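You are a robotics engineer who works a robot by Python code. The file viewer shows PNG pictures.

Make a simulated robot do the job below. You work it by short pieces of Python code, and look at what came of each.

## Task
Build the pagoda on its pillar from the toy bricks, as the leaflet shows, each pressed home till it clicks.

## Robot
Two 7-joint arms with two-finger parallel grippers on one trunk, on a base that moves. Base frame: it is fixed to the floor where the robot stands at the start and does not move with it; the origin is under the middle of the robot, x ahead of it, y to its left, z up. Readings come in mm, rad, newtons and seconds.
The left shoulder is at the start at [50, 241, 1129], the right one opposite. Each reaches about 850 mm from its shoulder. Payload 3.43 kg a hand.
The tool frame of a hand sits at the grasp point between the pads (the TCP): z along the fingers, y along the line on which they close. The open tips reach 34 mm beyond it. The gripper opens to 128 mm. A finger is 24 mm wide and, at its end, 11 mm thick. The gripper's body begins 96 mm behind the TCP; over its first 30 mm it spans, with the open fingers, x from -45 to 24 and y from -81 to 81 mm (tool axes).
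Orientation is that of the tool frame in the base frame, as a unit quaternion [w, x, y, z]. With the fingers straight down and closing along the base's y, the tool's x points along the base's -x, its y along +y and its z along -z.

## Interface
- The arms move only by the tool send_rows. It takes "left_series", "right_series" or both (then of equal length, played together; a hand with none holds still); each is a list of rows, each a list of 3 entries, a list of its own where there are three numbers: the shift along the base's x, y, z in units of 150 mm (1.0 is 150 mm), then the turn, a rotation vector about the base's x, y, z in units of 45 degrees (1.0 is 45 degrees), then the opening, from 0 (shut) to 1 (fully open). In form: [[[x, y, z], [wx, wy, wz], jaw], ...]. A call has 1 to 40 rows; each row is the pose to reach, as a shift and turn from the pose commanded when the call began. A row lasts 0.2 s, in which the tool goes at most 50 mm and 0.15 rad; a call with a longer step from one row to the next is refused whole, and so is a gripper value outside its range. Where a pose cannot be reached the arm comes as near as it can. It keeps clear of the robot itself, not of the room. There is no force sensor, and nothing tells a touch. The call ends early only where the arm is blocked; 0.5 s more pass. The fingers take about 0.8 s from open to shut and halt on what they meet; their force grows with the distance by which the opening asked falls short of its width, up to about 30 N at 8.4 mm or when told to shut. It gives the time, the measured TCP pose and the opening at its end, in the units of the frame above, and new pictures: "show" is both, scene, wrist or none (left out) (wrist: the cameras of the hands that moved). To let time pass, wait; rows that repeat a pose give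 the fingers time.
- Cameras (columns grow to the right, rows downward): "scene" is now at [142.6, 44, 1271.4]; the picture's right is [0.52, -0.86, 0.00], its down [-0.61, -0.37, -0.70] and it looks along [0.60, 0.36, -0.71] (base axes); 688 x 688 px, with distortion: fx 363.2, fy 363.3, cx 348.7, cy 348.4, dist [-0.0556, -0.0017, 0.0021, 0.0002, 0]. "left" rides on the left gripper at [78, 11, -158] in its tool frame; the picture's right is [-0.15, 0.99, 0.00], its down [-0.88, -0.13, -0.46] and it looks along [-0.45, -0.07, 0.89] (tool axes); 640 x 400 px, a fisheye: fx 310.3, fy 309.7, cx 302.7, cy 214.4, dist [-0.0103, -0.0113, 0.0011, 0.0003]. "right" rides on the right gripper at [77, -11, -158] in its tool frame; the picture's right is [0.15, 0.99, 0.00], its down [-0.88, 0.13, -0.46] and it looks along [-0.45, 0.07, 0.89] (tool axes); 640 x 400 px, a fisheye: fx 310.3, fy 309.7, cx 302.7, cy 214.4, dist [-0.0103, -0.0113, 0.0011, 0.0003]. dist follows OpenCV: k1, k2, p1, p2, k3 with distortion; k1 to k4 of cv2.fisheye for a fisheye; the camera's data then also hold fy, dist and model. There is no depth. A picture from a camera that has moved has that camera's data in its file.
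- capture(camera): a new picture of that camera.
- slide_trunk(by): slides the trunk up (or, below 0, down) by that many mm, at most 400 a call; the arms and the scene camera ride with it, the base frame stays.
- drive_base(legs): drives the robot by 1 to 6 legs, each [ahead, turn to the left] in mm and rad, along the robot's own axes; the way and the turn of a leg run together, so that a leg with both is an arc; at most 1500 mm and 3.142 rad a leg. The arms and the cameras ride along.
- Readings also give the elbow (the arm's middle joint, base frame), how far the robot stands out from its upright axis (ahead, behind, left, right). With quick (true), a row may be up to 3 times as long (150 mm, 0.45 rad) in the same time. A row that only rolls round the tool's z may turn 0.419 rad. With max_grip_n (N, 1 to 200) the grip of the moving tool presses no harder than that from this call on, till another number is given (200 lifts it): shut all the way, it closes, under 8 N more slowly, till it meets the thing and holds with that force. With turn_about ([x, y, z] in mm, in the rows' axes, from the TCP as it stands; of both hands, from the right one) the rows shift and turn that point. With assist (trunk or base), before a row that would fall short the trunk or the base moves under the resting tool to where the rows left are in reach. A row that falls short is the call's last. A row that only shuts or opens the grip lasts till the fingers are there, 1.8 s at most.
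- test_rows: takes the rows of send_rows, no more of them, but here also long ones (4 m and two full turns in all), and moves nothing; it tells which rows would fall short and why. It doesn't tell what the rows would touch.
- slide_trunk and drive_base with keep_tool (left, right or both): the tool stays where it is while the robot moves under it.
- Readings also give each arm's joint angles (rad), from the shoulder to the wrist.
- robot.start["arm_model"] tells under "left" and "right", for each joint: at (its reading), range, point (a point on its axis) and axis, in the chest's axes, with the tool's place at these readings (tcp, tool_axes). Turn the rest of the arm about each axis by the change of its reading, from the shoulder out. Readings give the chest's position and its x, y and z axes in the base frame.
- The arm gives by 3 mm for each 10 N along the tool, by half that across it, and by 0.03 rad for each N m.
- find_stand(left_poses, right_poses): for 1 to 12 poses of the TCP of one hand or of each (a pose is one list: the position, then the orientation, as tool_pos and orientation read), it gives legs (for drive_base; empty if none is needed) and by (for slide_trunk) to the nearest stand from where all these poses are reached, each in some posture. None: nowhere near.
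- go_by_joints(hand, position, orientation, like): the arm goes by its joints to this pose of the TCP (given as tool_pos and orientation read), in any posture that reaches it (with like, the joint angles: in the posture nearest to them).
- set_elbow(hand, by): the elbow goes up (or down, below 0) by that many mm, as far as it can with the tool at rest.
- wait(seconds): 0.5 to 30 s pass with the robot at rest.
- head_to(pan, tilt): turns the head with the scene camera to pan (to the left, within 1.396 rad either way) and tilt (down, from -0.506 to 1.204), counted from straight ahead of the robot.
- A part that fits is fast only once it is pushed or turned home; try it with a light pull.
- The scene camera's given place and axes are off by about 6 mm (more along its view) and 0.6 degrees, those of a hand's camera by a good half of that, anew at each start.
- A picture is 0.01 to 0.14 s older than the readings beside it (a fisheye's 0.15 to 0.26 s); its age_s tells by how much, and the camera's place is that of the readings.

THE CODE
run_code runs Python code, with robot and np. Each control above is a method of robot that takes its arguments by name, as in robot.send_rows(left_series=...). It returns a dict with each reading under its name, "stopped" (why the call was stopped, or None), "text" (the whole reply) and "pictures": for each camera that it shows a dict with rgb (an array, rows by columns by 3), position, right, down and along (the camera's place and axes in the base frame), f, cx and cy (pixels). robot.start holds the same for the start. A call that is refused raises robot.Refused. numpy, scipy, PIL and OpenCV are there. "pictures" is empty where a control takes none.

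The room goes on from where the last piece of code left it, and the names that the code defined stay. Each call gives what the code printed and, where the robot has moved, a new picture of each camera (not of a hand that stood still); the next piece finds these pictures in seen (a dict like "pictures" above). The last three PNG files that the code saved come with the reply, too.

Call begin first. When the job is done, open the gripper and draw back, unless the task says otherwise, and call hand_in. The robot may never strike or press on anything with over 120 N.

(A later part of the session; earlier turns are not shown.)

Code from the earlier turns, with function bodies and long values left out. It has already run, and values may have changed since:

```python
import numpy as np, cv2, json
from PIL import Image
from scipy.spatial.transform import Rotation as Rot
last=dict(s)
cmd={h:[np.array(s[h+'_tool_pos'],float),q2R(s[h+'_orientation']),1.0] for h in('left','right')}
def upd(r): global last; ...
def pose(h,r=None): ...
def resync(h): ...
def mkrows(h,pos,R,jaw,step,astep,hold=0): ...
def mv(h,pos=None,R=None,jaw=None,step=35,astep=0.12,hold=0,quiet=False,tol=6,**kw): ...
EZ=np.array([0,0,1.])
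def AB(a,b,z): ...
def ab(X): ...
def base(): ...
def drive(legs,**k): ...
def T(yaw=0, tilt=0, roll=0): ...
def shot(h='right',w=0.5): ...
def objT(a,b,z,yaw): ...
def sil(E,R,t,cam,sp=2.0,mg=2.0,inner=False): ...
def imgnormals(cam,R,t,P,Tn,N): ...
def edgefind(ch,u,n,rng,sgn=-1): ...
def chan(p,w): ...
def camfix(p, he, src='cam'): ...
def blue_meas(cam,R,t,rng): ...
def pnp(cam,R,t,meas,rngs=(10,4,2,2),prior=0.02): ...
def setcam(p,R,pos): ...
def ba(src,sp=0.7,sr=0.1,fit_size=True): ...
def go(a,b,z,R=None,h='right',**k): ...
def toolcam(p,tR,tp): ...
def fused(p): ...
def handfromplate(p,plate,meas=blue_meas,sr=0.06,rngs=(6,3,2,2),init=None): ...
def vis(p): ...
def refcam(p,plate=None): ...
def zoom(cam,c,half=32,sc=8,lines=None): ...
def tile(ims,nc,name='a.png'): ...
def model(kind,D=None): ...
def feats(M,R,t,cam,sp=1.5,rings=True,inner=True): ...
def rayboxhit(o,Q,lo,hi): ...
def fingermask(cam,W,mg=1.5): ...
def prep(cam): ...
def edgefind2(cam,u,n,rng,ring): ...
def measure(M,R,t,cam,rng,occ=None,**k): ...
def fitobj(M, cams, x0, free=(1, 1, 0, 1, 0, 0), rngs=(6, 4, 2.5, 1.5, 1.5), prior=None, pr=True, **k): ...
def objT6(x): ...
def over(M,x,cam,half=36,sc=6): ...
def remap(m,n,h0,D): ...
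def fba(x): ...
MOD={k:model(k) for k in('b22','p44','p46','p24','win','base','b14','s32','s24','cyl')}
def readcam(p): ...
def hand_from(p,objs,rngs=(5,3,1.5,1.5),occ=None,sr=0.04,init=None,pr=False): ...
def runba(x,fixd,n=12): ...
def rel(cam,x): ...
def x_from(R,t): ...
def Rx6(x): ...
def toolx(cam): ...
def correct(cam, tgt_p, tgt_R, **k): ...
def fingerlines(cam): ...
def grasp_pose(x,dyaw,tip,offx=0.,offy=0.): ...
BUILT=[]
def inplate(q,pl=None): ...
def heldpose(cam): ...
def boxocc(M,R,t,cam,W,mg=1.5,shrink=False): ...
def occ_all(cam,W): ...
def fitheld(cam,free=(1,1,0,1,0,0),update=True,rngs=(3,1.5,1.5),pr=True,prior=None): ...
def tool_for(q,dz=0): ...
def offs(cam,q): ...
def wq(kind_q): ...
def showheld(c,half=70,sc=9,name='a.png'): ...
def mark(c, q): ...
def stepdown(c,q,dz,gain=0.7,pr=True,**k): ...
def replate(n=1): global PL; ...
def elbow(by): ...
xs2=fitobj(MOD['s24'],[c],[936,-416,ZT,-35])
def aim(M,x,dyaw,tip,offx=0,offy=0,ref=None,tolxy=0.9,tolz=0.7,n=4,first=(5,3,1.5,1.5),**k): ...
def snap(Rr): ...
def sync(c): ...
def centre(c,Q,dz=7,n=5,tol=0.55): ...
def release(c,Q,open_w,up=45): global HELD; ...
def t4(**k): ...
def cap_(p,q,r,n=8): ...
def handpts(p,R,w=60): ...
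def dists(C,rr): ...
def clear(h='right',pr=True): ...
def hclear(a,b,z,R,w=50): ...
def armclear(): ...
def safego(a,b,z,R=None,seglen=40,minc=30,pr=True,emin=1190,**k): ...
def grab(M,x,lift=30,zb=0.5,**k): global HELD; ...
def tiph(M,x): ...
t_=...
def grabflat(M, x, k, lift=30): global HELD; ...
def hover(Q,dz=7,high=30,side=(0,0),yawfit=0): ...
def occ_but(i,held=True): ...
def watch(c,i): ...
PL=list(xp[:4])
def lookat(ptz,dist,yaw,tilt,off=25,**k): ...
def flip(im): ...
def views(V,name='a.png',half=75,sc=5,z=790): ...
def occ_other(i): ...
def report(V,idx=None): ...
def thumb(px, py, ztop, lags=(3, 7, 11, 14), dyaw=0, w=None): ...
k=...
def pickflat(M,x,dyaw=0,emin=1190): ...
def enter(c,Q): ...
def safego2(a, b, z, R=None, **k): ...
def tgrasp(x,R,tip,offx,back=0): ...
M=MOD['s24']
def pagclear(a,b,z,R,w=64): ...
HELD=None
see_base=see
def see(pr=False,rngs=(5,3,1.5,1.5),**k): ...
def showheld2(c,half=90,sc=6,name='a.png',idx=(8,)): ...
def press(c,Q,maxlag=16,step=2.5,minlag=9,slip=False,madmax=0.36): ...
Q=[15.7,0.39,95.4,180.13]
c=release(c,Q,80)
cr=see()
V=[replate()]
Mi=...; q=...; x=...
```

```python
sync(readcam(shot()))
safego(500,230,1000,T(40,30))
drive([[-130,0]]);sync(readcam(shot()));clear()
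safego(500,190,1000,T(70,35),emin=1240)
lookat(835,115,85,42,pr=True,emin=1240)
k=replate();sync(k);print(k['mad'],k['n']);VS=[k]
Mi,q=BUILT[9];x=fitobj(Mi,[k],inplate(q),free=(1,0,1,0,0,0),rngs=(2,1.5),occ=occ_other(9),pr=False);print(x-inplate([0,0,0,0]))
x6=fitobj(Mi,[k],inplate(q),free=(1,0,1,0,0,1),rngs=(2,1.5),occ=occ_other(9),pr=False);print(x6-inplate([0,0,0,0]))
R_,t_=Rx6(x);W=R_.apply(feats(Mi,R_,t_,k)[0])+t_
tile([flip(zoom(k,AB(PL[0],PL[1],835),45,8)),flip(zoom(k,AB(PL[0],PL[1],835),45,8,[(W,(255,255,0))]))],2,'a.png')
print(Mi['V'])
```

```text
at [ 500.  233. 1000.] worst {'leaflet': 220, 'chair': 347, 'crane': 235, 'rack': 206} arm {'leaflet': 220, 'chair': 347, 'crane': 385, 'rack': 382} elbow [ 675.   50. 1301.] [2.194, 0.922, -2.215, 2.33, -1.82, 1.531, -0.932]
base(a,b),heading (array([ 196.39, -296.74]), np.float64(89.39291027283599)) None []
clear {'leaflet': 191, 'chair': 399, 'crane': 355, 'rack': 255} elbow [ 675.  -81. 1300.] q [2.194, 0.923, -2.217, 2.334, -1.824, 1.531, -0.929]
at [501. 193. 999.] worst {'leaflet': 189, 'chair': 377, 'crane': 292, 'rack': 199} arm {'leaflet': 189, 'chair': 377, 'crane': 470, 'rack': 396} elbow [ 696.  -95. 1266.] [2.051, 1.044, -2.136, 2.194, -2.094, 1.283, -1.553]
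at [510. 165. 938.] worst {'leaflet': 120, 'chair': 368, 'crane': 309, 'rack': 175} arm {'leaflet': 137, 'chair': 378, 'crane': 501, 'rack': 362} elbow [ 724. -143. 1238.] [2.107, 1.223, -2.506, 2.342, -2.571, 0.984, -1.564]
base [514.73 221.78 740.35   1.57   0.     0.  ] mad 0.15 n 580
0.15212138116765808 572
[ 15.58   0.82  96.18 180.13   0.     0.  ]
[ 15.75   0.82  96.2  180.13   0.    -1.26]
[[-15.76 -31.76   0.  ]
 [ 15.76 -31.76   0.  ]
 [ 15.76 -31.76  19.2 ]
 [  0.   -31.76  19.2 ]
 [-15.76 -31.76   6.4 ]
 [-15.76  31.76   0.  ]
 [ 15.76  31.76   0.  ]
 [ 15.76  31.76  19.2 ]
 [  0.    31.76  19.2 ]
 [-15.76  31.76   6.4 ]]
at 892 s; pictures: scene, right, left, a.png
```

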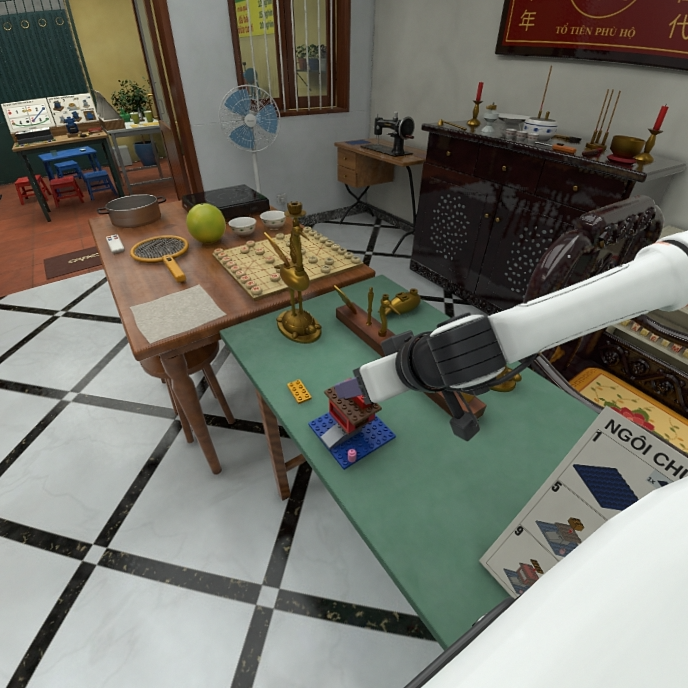

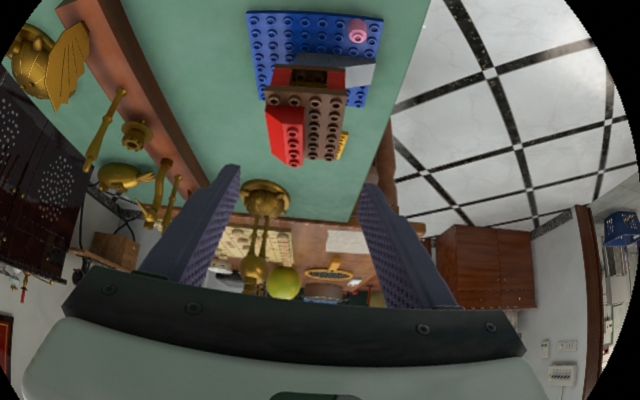

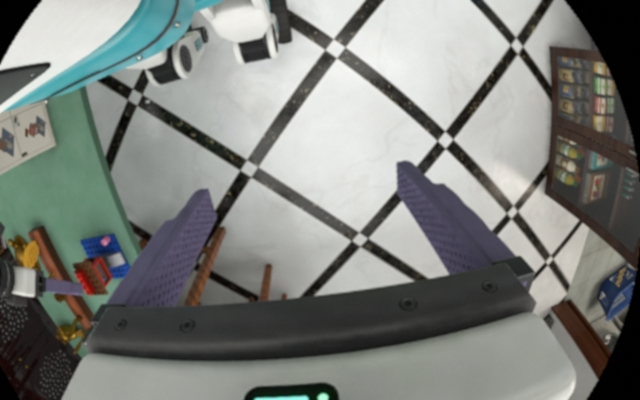

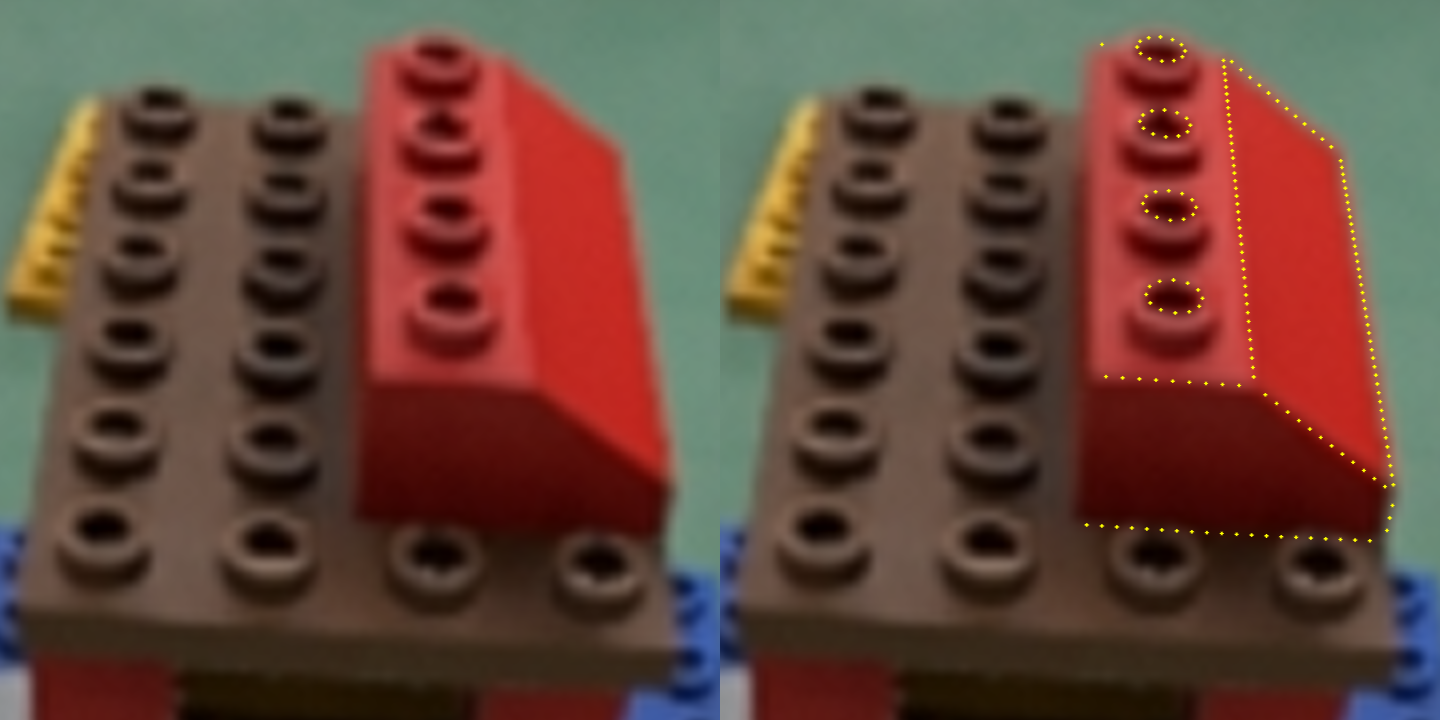

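```python
safego(560,140,1050,T(45,10),emin=1240)
safego(800,-40,1060,T(-10),emin=1240)
drive([[-180,0]]);sync(readcam(shot()));clear()
safego(880,-330,1040,T(-33),emin=1240)
c=readcam(shot());sync(c)
M=MOD['s24'];print(xs2);Image.fromarray(over(M,xs2,c,70,7)).save('a.png')
```

```text
at [ 558.  138. 1052.] worst {'leaflet': 163, 'chair': 380, 'crane': 311, 'rack': 176} arm {'leaflet': 187, 'chair': 387, 'crane': 475, 'rack': 414} elbow [ 713. -128. 1270.] [2.208, 1.147, -2.037, 1.934, -1.471, 1.587, -1.634]
at [ 797.  -43. 1059.] worst {'leaflet': 70, 'chair': 215, 'crane': 319, 'rack': 200} arm {'leaflet': 212, 'chair': 387, 'crane': 659, 'rack': 490} elbow [ 710. -329. 1317.] [0.663, 2.112, -0.785, 1.717, -1.159, 1.464, -1.646]
base(a,b),heading (array([ 193.06, -458.7 ]), np.float64(89.85127650894066)) stopped in leg 1: the robot was blocked (the scanner: something stands in the base's way); the commanded pose is now the measured one []
clear {'leaflet': 96, 'chair': 327, 'crane': 645, 'rack': 352} elbow [ 708. -494. 1319.] q [0.661, 2.112, -0.784, 1.719, -1.161, 1.464, -1.644]
at [ 882. -330. 1039.] worst {'leaflet': 113, 'chair': 340, 'crane': 684, 'rack': 368} arm {'leaflet': 225, 'chair': 573, 'crane': 874, 'rack': 662} elbow [ 680. -546. 1330.] [0.808, 2.286, -1.192, 1.56, -1.084, 1.36, -1.682]
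[ 935.77 -420.28  740.35  -33.43    0.      0.  ]
at 916 s; pictures: scene, right, left, a.png
```

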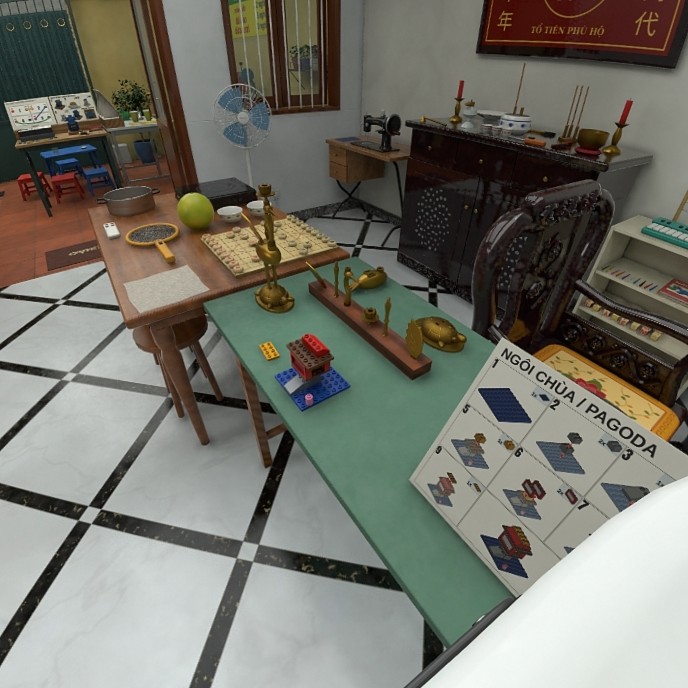

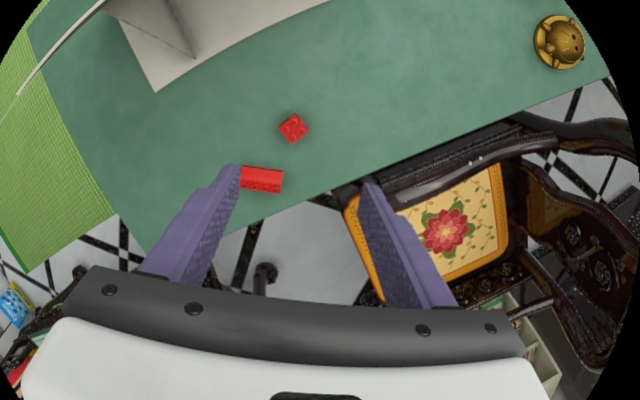

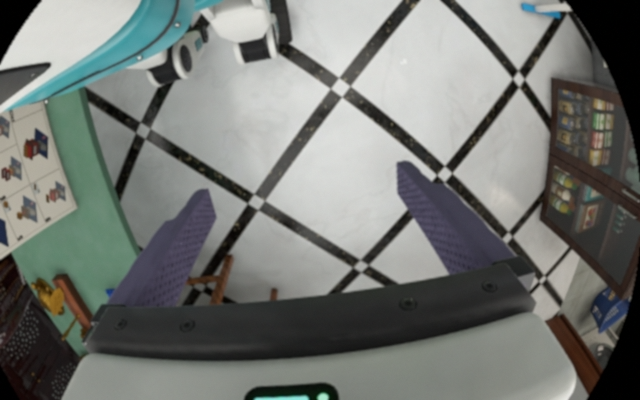

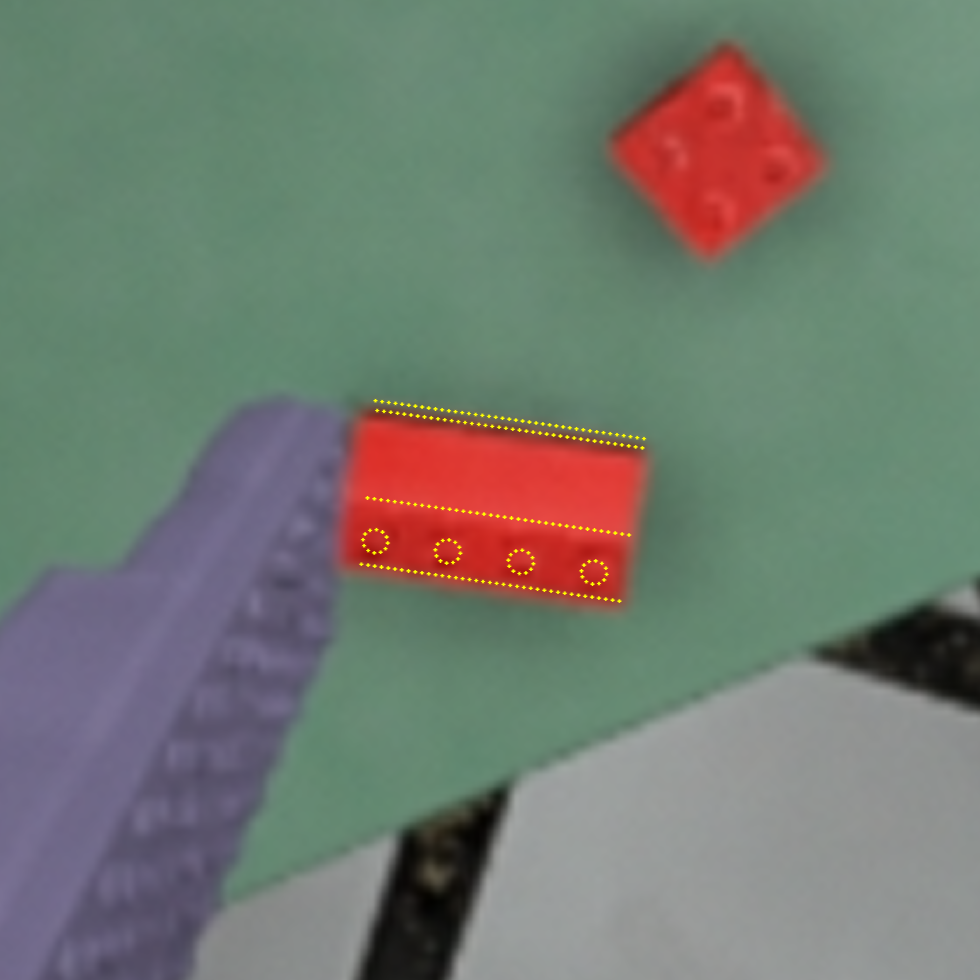

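```python
xs2=fitobj(M,[c],xs2)
gp,gR=grasp_pose(xs2,0,7,2);print(ab(gp),hclear(*ab(gp),gR,82))
rows=mkrows('right',gp+EZ*150,gR,82/128,35,0.12,0)
print(robot.test_rows(right_series=rows)['text'])
rows=mkrows('right',gp,gR,82/128,35,0.12,0)
print(robot.test_rows(right_series=rows)['text'])
print([j['range'] for j in robot.start['arm_model']['right']['joints']] if 'joints' in robot.start['arm_model']['right'] else robot.start['arm_model']['right'].keys())
```

```text
s24 [ 937.1  -422.11  740.35  -33.33    0.      0.  ] mad 0.30 n 187
[ 938.61 -423.45  781.35] {'leaflet': 146, 'chair': 478, 'crane': 883, 'rack': 438}
every row is in reach
every row is in reach
dict_keys(['at', 'range', 'point', 'axis', 'slides', 'tcp', 'tool_axes'])
at 916 s; pictures: scene
```

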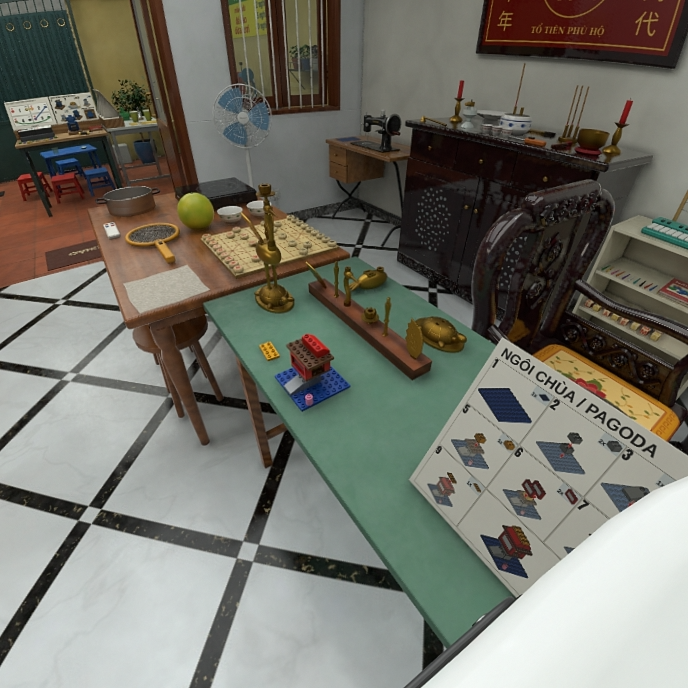

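```python
gp,gR=grasp_pose(xs2,0,130,2);safego(*ab(gp),gR,emin=1240,jaw=82/128)
gp,gR=grasp_pose(xs2,0,45,2);safego(*ab(gp),gR,emin=1220,seglen=30)
c=readcam(shot());sync(c);xs2=fitobj(M,[c],xs2);clear()
Image.fromarray(over(M,xs2,c,80,6)).save('a.png')
```

```text
at [ 937. -422.  906.] worst {'leaflet': 155, 'chair': 414, 'crane': 812, 'rack': 434} arm {'leaflet': 192, 'chair': 594, 'crane': 874, 'rack': 636} elbow [ 701. -552. 1274.] [1.019, 2.173, -1.726, 1.326, -1.07, 1.082, -1.991]
at [ 936. -423.  821.] worst {'leaflet': 137, 'chair': 477, 'crane': 873, 'rack': 449} arm {'leaflet': 151, 'chair': 579, 'crane': 873, 'rack': 591} elbow [ 721. -531. 1235.] [1.152, 2.04, -2.012, 1.246, -1.03, 0.899, -2.025]
s24 [ 935.93 -421.27  740.35  -33.73    0.      0.  ] mad 0.25 n 222
clear {'leaflet': 137, 'chair': 478, 'crane': 873, 'rack': 449} elbow [ 721. -531. 1235.] q [1.152, 2.04, -2.014, 1.246, -1.03, 0.899, -2.025]
at 923 s; pictures: scene, right, a.png
```

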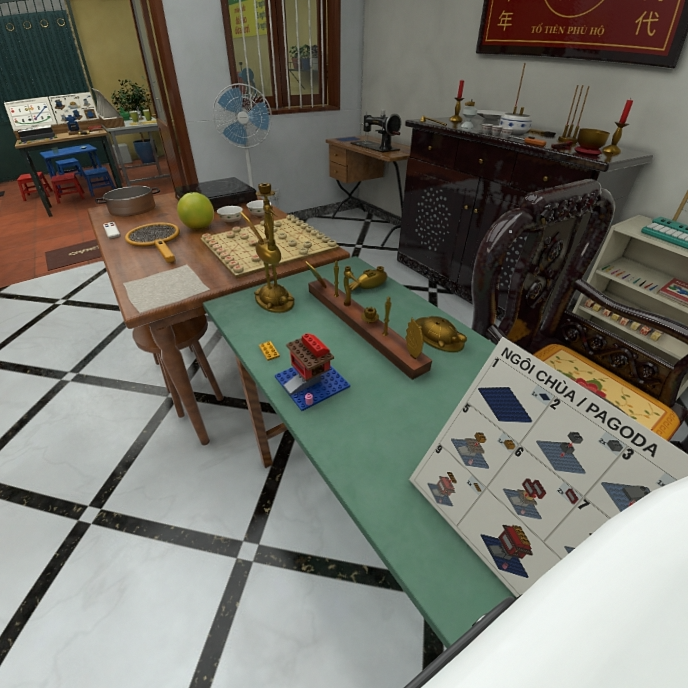

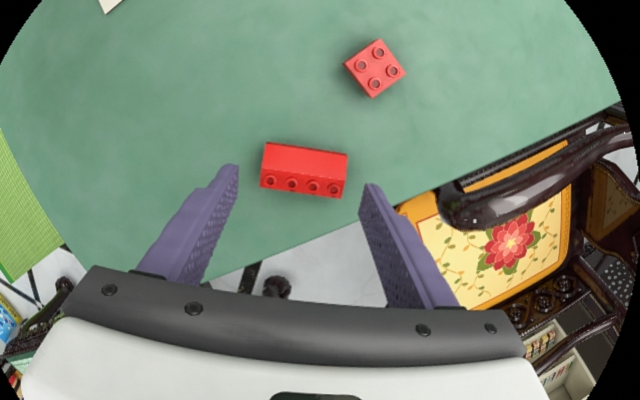

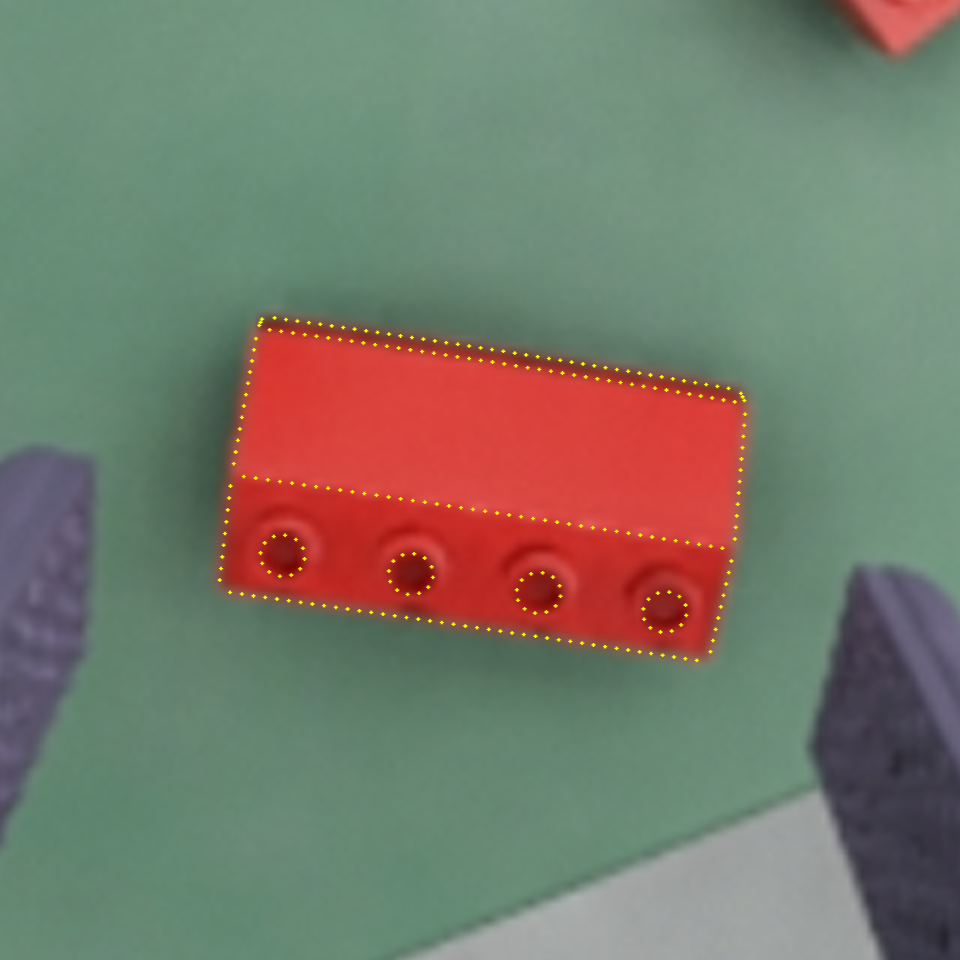

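```python
x,c=aim(M,xs2,0,24,2,tolxy=1.5,tolz=3,n=1)
x,c=aim(M,x,0,7.5,2);clear()
c=grab(M,x,zb=0.0);xs2=x
print(HELD['rel'][1],HELD['rel'][0].as_euler('xyz',degrees=True))
```

```text
obj [ 935.92 -421.31  740.35  -33.79] to go [  1.7    1.39 -22.27] [ 0.12  0.02 -0.43]
 obj [ 935.9  -421.7   740.35  -33.8 ] to go [-1.48 -0.74  1.07] [-0.31  0.24  0.06]
 obj [ 935.93 -421.73  740.35  -33.85] to go [ -1.39  -0.55 -15.43] [-0.3   0.23  0.01]
 obj [ 936.03 -422.06  740.35  -33.79] to go [-0.97  0.79 -0.37] [ 0.12 -0.02  0.04]
 obj [ 935.64 -420.93  740.35  -33.66] to go [ 0.35 -0.02 -0.67] [0.14 0.01 0.18]
clear {'leaflet': 135, 'chair': 476, 'crane': 873, 'rack': 436} elbow [ 730. -513. 1214.] q [1.239, 1.955, -2.189, 1.164, -0.951, 0.822, -2.065]
width 62.6
s24 [ 935.63 -421.11  740.35  -33.6     0.      0.  ] mad 0.22 n 177
  rel [ 1.67  0.41 42.06]
width 62.6
  in hand [ 1.53  0.4  42.71] turn vs before [0.11 0.07 0.02]
  in hand [ 1.76  0.38 42.06] turn vs before [0. 0. 0.]
[ 1.76  0.38 42.06] [180.   0. 180.]
at 931 s; pictures: scene, right, a.png
```

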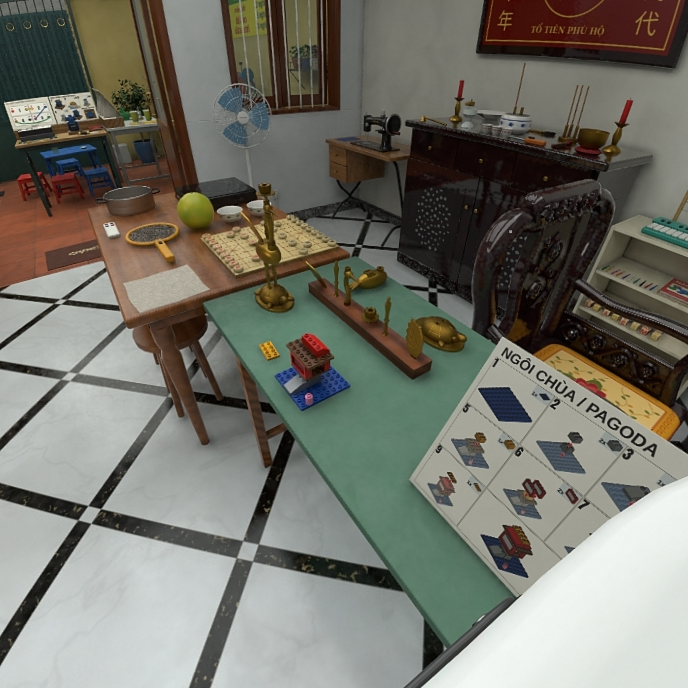

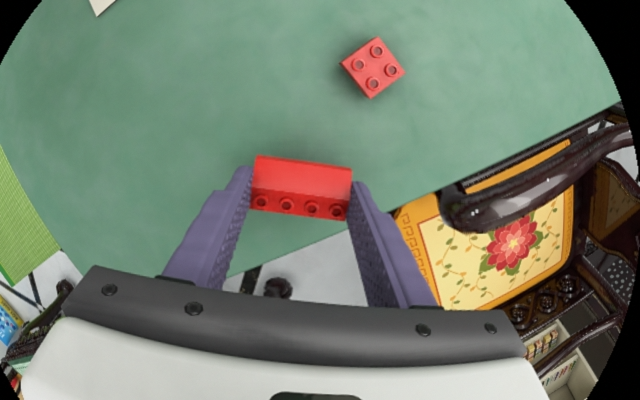

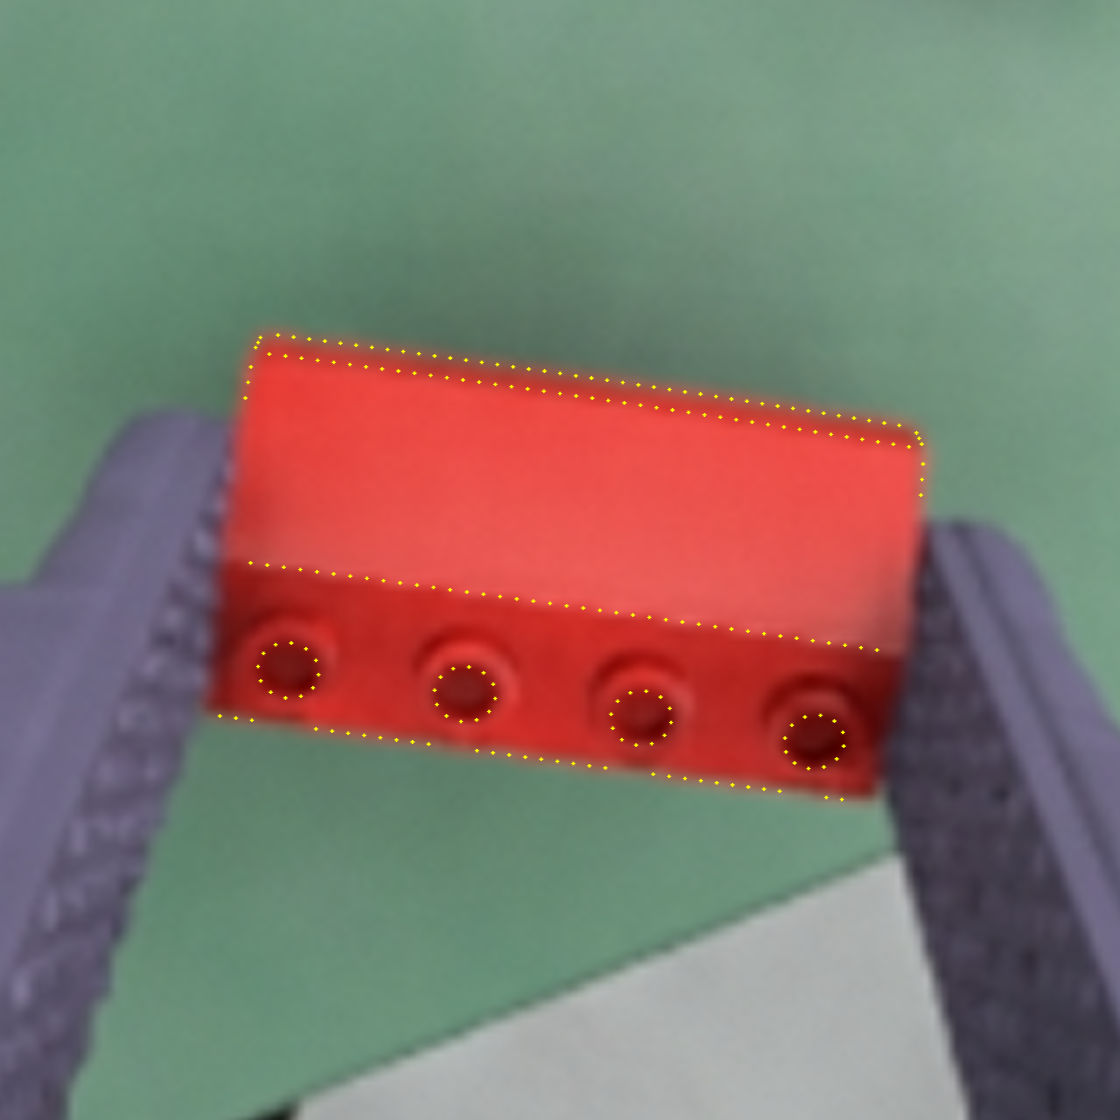

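```python
safego(925,-400,950,T(-33),emin=1240)
safego(880,-320,1060,T(-25),emin=1240)
safego(790,-60,1070,T(-5),emin=1240)
safego(680,20,1070,T(0),emin=1240)
drive([[288,0]]);sync(readcam(shot()));clear()
```

```text
at [ 928. -401.  949.] worst {'leaflet': 136, 'chair': 458, 'crane': 861, 'rack': 450} arm {'leaflet': 204, 'chair': 589, 'crane': 873, 'rack': 647} elbow [ 694. -556. 1293.] [0.956, 2.229, -1.562, 1.405, -1.096, 1.171, -1.909]
at [ 882. -318. 1060.] worst {'leaflet': 171, 'chair': 393, 'crane': 791, 'rack': 437} arm {'leaflet': 224, 'chair': 570, 'crane': 874, 'rack': 666} elbow [ 684. -543. 1328.] [0.812, 2.269, -1.117, 1.531, -1.103, 1.429, -1.794]
at [ 792.  -61. 1068.] worst {'leaflet': 100, 'chair': 235, 'crane': 512, 'rack': 255} arm {'leaflet': 207, 'chair': 405, 'crane': 677, 'rack': 505} elbow [ 718. -353. 1307.] [-0.349, 1.977, 0.225, 1.279, -1.166, 1.538, -1.669]
at [ 684.   19. 1070.] worst {'leaflet': 62, 'chair': 248, 'crane': 407, 'rack': 222} arm {'leaflet': 231, 'chair': 421, 'crane': 597, 'rack': 481} elbow [ 674. -281. 1341.] [-0.646, 2.239, 0.412, 1.3, -0.97, 1.408, -1.539]
base(a,b),heading (array([ 196.25, -179.82]), np.float64(89.50750183186216)) None []
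clear {'leaflet': 229, 'chair': 302, 'crane': 166, 'rack': 155} elbow [ 676.    0. 1341.] q [-0.648, 2.241, 0.414, 1.299, -0.969, 1.41, -1.539]
at 948 s; pictures: scene, right, left
```

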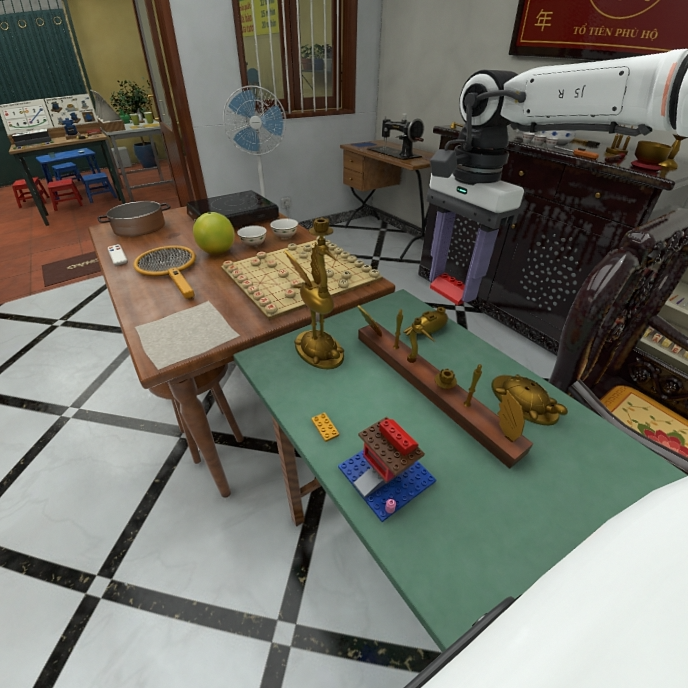

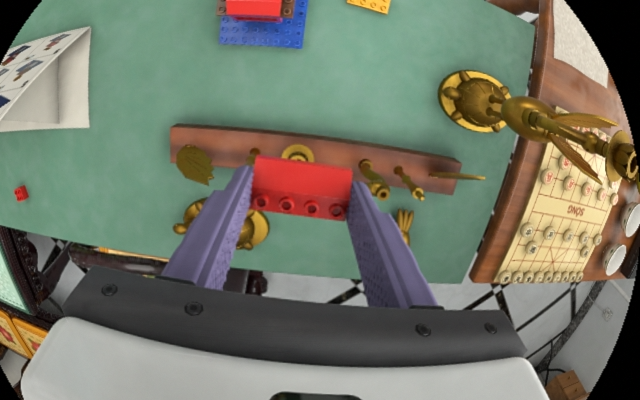

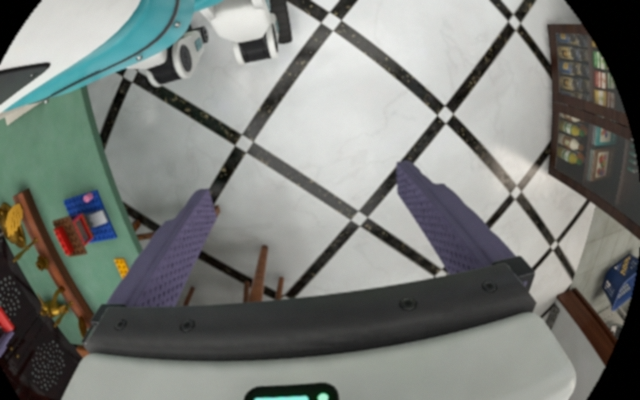

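```python
print(robot.start['arm_model']['right']['range'])
Q=[-16.3,0.31,95.4,0.13]
tp,tR=tool_for(Q,0);print(ab(tp),np.degrees((tR*T(0).inv()).as_rotvec()))
print(robot.test_rows(right_series=mkrows('right',tp-EZ*15,tR,0,35,0.12,0))['text'])
```

```text
[[-1.15192, 2.96706], [-0.40143, 2.56563], [-2.56563, 2.56563], [0.03491, 2.51327], [-2.86234, 2.86234], [-2.00713, 2.00713], [-3.00197, 3.00197]]
[500.2  221.32 877.82] [ 0.  -0.   1.7]
every row is in reach
at 948 s; pictures: scene
```

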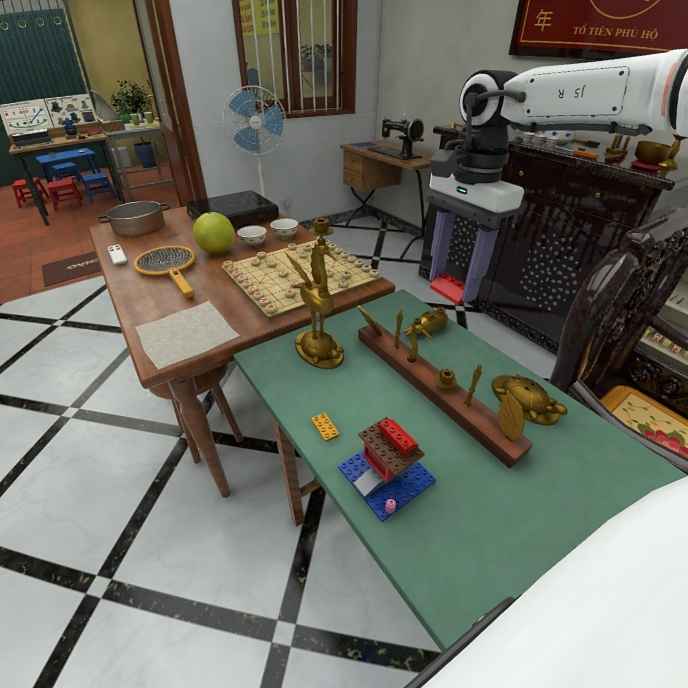

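```python
Q=[-16.3,0.31,95.4,0.13]
safego(560,240,1010,T(1.7))
tp,tR=tool_for(Q,55);safego(*ab(tp),tR)
c=replate();sync(c);print('plate',np.round(PL,2),'mad %.2f'%c['mad'],c['n'])
showheld2(c,idx=(8,9))
```

```text
at [ 560.  241. 1010.] worst {'leaflet': 230, 'chair': 326, 'crane': 164, 'rack': 152} arm {'leaflet': 233, 'chair': 395, 'crane': 367, 'rack': 373} elbow [ 675.  -15. 1355.] [-0.541, 2.248, 0.358, 1.864, -1.07, 1.166, -1.119]
at [502. 223. 935.] worst {'leaflet': 234, 'chair': 395, 'crane': 169, 'rack': 196} arm {'leaflet': 237, 'chair': 397, 'crane': 341, 'rack': 345} elbow [ 650.   31. 1349.] [-0.731, 2.368, 0.374, 2.011, -1.182, 0.902, -0.867]
base [515.2  221.01 740.35   1.24   0.     0.  ] mad 0.15 n 195
plate [515.2  221.01 740.35   1.24] mad 0.15 194
at 954 s; pictures: scene, right, a.png
```

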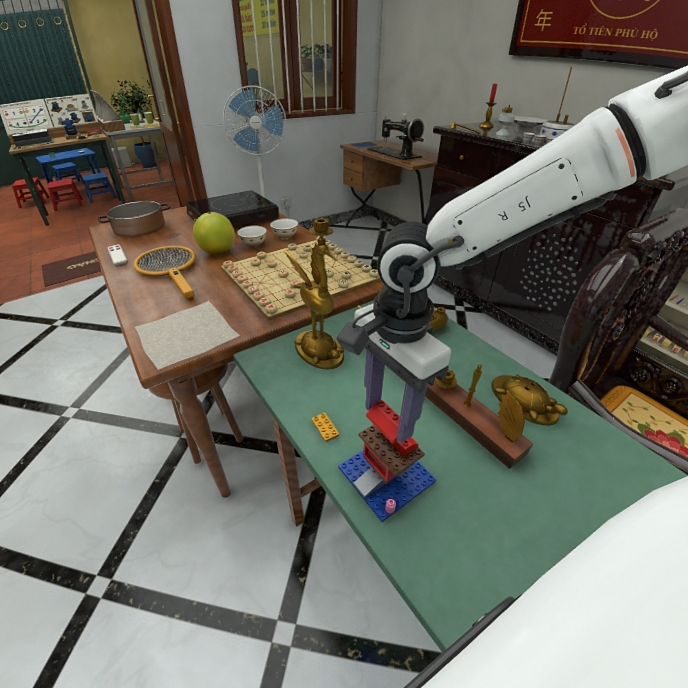

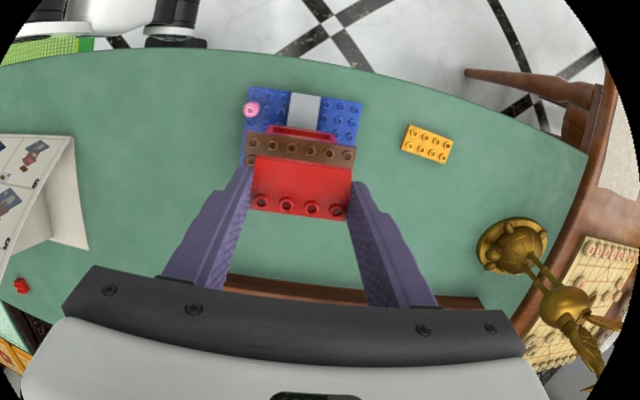

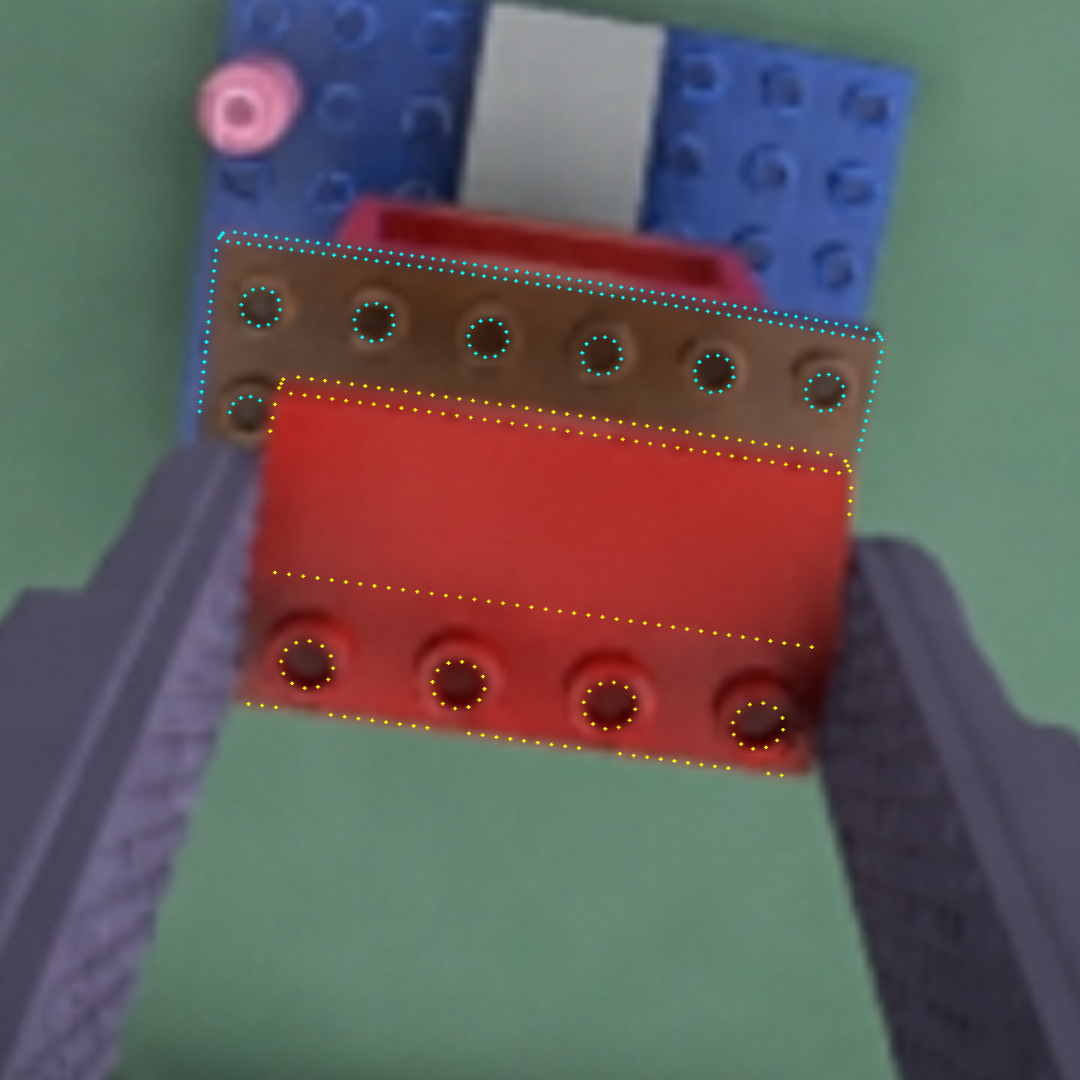

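```python
mv('right',cmd['right'][0]+EZ*45,quiet=True,step=15,tol=9)
for i in range(3):
    r=upd(robot.set_elbow(hand='right',by=-40.));print(r['stopped']);clear()
    print(ab(pose('right')[0]),last['right_width'])
```

```text
None
clear {'leaflet': 222, 'chair': 364, 'crane': 189, 'rack': 232} elbow [ 683.    8. 1323.] q [-0.744, 2.199, 0.602, 2.018, -1.246, 1.175, -0.831]
[501.19 219.88 980.  ] 62.6
None
clear {'leaflet': 204, 'chair': 334, 'crane': 189, 'rack': 232} elbow [ 699.    7. 1286.] q [-0.927, 2.089, 0.852, 2.018, -1.353, 1.318, -0.785]
[501.14 220.09 979.7 ] 62.6
None
clear {'leaflet': 182, 'chair': 311, 'crane': 188, 'rack': 232} elbow [ 709.    7. 1248.] q [-1.166, 2.018, 1.152, 2.018, -1.438, 1.452, -0.763]
[501.26 220.17 980.  ] 62.6
at 958 s; pictures: scene, right
```

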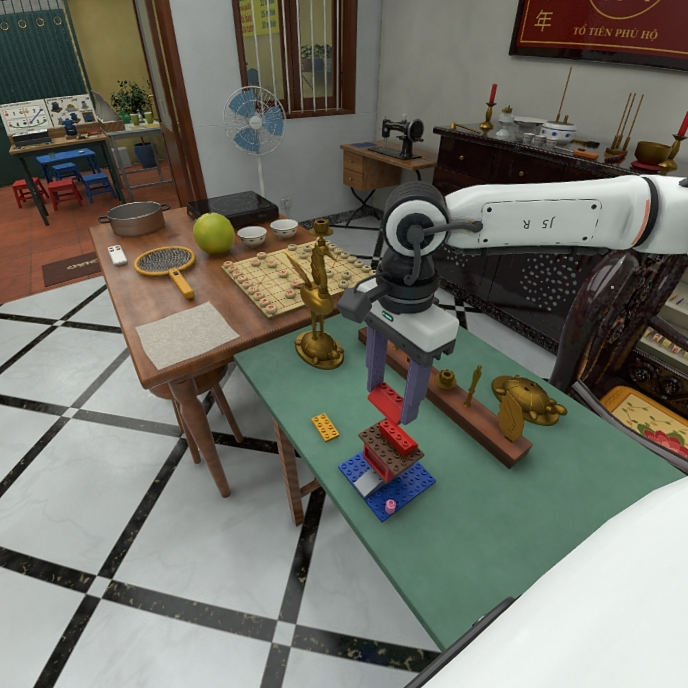

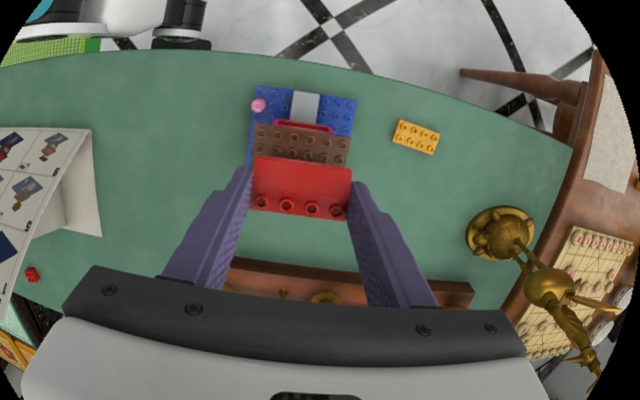

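```python
upd(robot.set_elbow(hand='right',by=15.));sync(readcam(shot()))
for (a_,b_,z_,y_) in [(540,205,1000,-4),(580,190,1010,-10),(615,172,1010,-16),(640,160,1010,-20)]:
    safego(a_,b_,z_,T(y_),seglen=25)
```

```text
at [ 539.  206. 1000.] worst {'leaflet': 187, 'chair': 321, 'crane': 193, 'rack': 200} arm {'leaflet': 187, 'chair': 325, 'crane': 374, 'rack': 347} elbow [ 721.  -30. 1268.] [-0.853, 1.941, 0.871, 2.035, -1.365, 1.449, -0.773]
at [ 579.  192. 1008.] worst {'leaflet': 169, 'chair': 324, 'crane': 208, 'rack': 166} arm {'leaflet': 169, 'chair': 324, 'crane': 393, 'rack': 343} elbow [ 735.  -64. 1248.] [-0.768, 1.806, 0.845, 2.028, -1.393, 1.55, -0.777]
at [ 615.  172. 1009.] worst {'leaflet': 147, 'chair': 325, 'crane': 226, 'rack': 136} arm {'leaflet': 147, 'chair': 328, 'crane': 413, 'rack': 336} elbow [ 745.  -98. 1217.] [-0.698, 1.655, 0.831, 2.032, -1.454, 1.653, -0.775]
at [ 639.  161. 1010.] worst {'leaflet': 131, 'chair': 312, 'crane': 247, 'rack': 122} arm {'leaflet': 131, 'chair': 327, 'crane': 425, 'rack': 332} elbow [ 747. -115. 1197.] [-0.663, 1.567, 0.838, 2.018, -1.497, 1.726, -0.777]
at 965 s; pictures: scene, right
```

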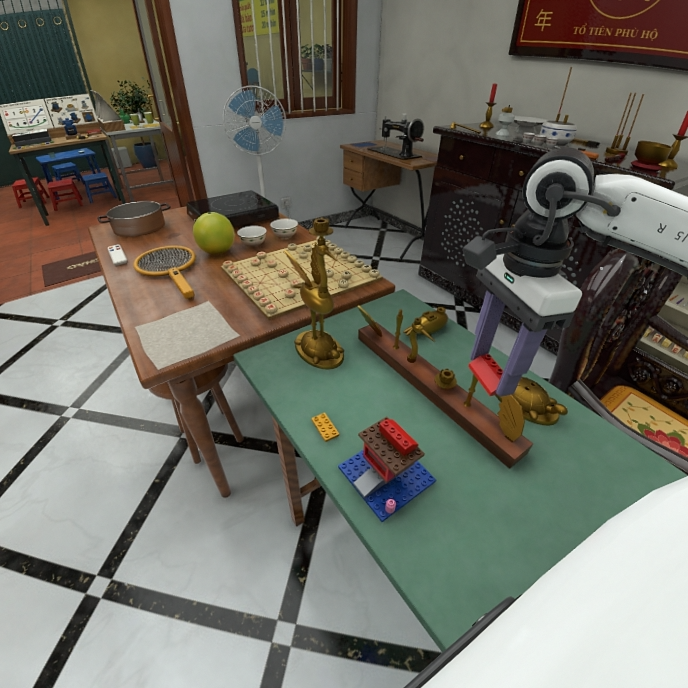

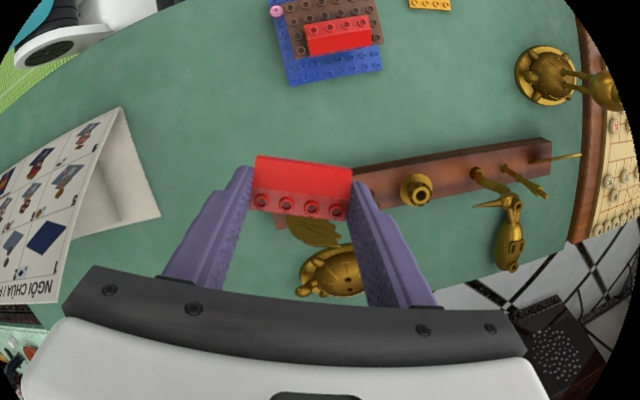

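```python
am=robot.start['arm_model']['right']
def fkq(q):
    P=np.array(am['point'],float);A=np.array(am['axis'],float);t=np.array(am['tcp'],float);R=Rot.identity();pts=P.copy()
    for i in range(6,-1,-1):
        r=Rot.from_rotvec(A[i]*(q[i]-am['at'][i]));t=P[i]+r.apply(t-P[i]);R=r*R
        if i<6: pts[i+1:]=P[i]+r.apply(pts[i+1:]-P[i])
    return t,R,pts
q0=np.array(last['right_joint angles']);q1=q0.copy();q1[0]=1.9;q1[2]=q0[2]-(1.9-q0[0])
t0,R0,p0=fkq(q0)
for s in np.linspace(0,1,6):
    t,R,p=fkq(q0+(q1-q0)*s);print(np.round(t-t0,1),np.degrees((R*R0.inv()).magnitude()).round(2),np.round(p[3]-p0[3]))
print(q1)
```

```text
[0. 0. 0.] 0.0 [0. 0. 0.]
[ 0.3  0.7 -0.1] 0.11 [ 1.  0. -0.]
[ 0.7  1.2 -0.1] 0.22 [ 1.  0. -0.]
[1.  1.5 0.2] 0.31 [2. 0. 0.]
[1.1 1.4 0.5] 0.38 [2. 0. 1.]
[1.1 1.  0.8] 0.42 [2. 0. 1.]
[ 1.9   1.57 -1.72  2.02 -1.5   1.73 -0.78]
at 965 s; pictures: none, as the robot has not moved
```

```python
r=upd(robot.go_by_joints(hand='right',position=list(map(float,last['right_tool_pos'])),orientation=list(map(float,last['right_orientation'])),like=[float(v) for v in q1]))
print(r['stopped'],last['right_joint angles'],last['right_width']);resync('right');cmd['right'][2]=0.0
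c=readcam(shot());sync(c);clear();print(ab(c['vp']))
fitheld(c,(1,1,1,1,1,1),False)
```

```text
None [-0.661, 1.567, 0.838, 2.018, -1.496, 1.73, -0.777] 62.6
clear {'leaflet': 131, 'chair': 312, 'crane': 256, 'rack': 121} elbow [ 747. -115. 1197.] q [-0.661, 1.567, 0.838, 2.018, -1.496, 1.73, -0.777]
[ 638.94  160.22 1009.96]
  in hand [ 1.67  0.47 41.81] turn vs before [-0.41 -0.65 -0.4 ]
at 970 s; pictures: scene
```

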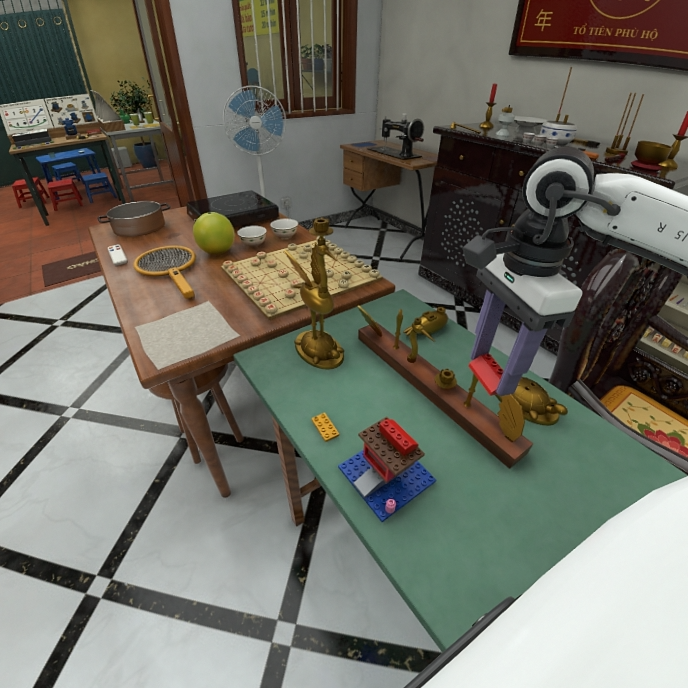

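```python
print(r['text'][-600:])
q0=np.array(last['right_joint angles']);q1=q0.copy();q1[0]=2.1;q1[2]=q0[2]-(2.1-q0[0]);q1[1]=1.42
C=np.array(last['chest axes']).T
t0,R0,p0=fkq(q0)
for s in np.linspace(0,1,6):
    t,R,p=fkq(q0+(q1-q0)*s);print(ab(C@(t-t0)).round(),np.degrees((R*R0.inv()).magnitude()).round(2),ab(C@(p[3]-p0[3])).round())
Rc=Rot.from_matrix(C);Pn=pose('right')[0]+C@(t-t0);Rn=Rc*(R*R0.inv())*Rc.inv()*pose('right')[1]
print(ab(Pn),hclear(*ab(Pn),Rn,64))
```

```text
9
left_joint angles: [-0.23, 2.203, 0.827, 2.299, 2.368, -1.508, 1.042]
left_elbow: [-261.3, -139.4, 1381.6]
right_tool_pos: [575.8, 320.6, 1008.9]
right_orientation: [-0.001, 0.046, 0.999, 0.001]
right_width: 62.6
right_joint angles: [-0.661, 1.567, 0.838, 2.018, -1.496, 1.73, -0.777]
right_elbow: [751.3, 79.5, 1195.7]
trunk travel left (down, up): [-365.0, 36.0]
robot x, y, heading: [236.0, -122.5, 1.824]
stands out: [414.0, 280.0, 552.0, 610.0]
chest position: [235.0, -123.1, 1194.4]
chest axes: [[-0.2505, 0.9681, 0.0], [-0.9681, -0.2505, 0.0], [0.0, 0.0, 1.0]]
head pan, tilt: [-0.6, 0.698]
[0. 0. 0.] 0.0 [0. 0. 0.]
[-5. -0. -6.] 1.72 [-0. -0. -9.]
[-19.   6. -10.] 3.5 [ -1.   9. -17.]
[-33.  15.  -8.] 5.3 [ -2.  24. -15.]
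[-38.  23.   0.] 7.09 [-4. 38.  0.]
[-27.  25.  15.] 8.85 [-6. 41. 24.]
[ 612.66  185.41 1023.62] {'leaflet': 225, 'chair': 364, 'crane': 230, 'rack': 148}
at 970 s; pictures: none, as the robot has not moved
```

```python
qq=Rn.as_quat();ori=[float(qq[3]),float(qq[0]),float(qq[1]),float(qq[2])]
r=upd(robot.go_by_joints(hand='right',position=list(map(float,Pn)),orientation=ori,like=[float(v) for v in q1]))
print(r['stopped'],last['right_joint angles'],last['right_width']);resync('right');cmd['right'][2]=0.0
c=readcam(shot());sync(c);clear();print(ab(c['vp']))
fitheld(c,(1,1,1,1,1,1),False)
```

```text
Traceback (most recent call last):
  File "code120", line 2, in <module>
    r=upd(robot.go_by_joints(hand='right',position=list(map(float,Pn)),orientation=ori,like=[float(v) for v in q1]))
          ~~~~~~~~~~~~~~~~~~^^^^^^^^^^^^^^^^^^^^^^^^^^^^^^^^^^^^^^^^^^^^^^^^^^^^^^^^^^^^^^^^^^^^^^^^^^^^^^^^^^^^^^^
Refused: it found no way there; nothing moved
at 970 s; pictures: scene
```

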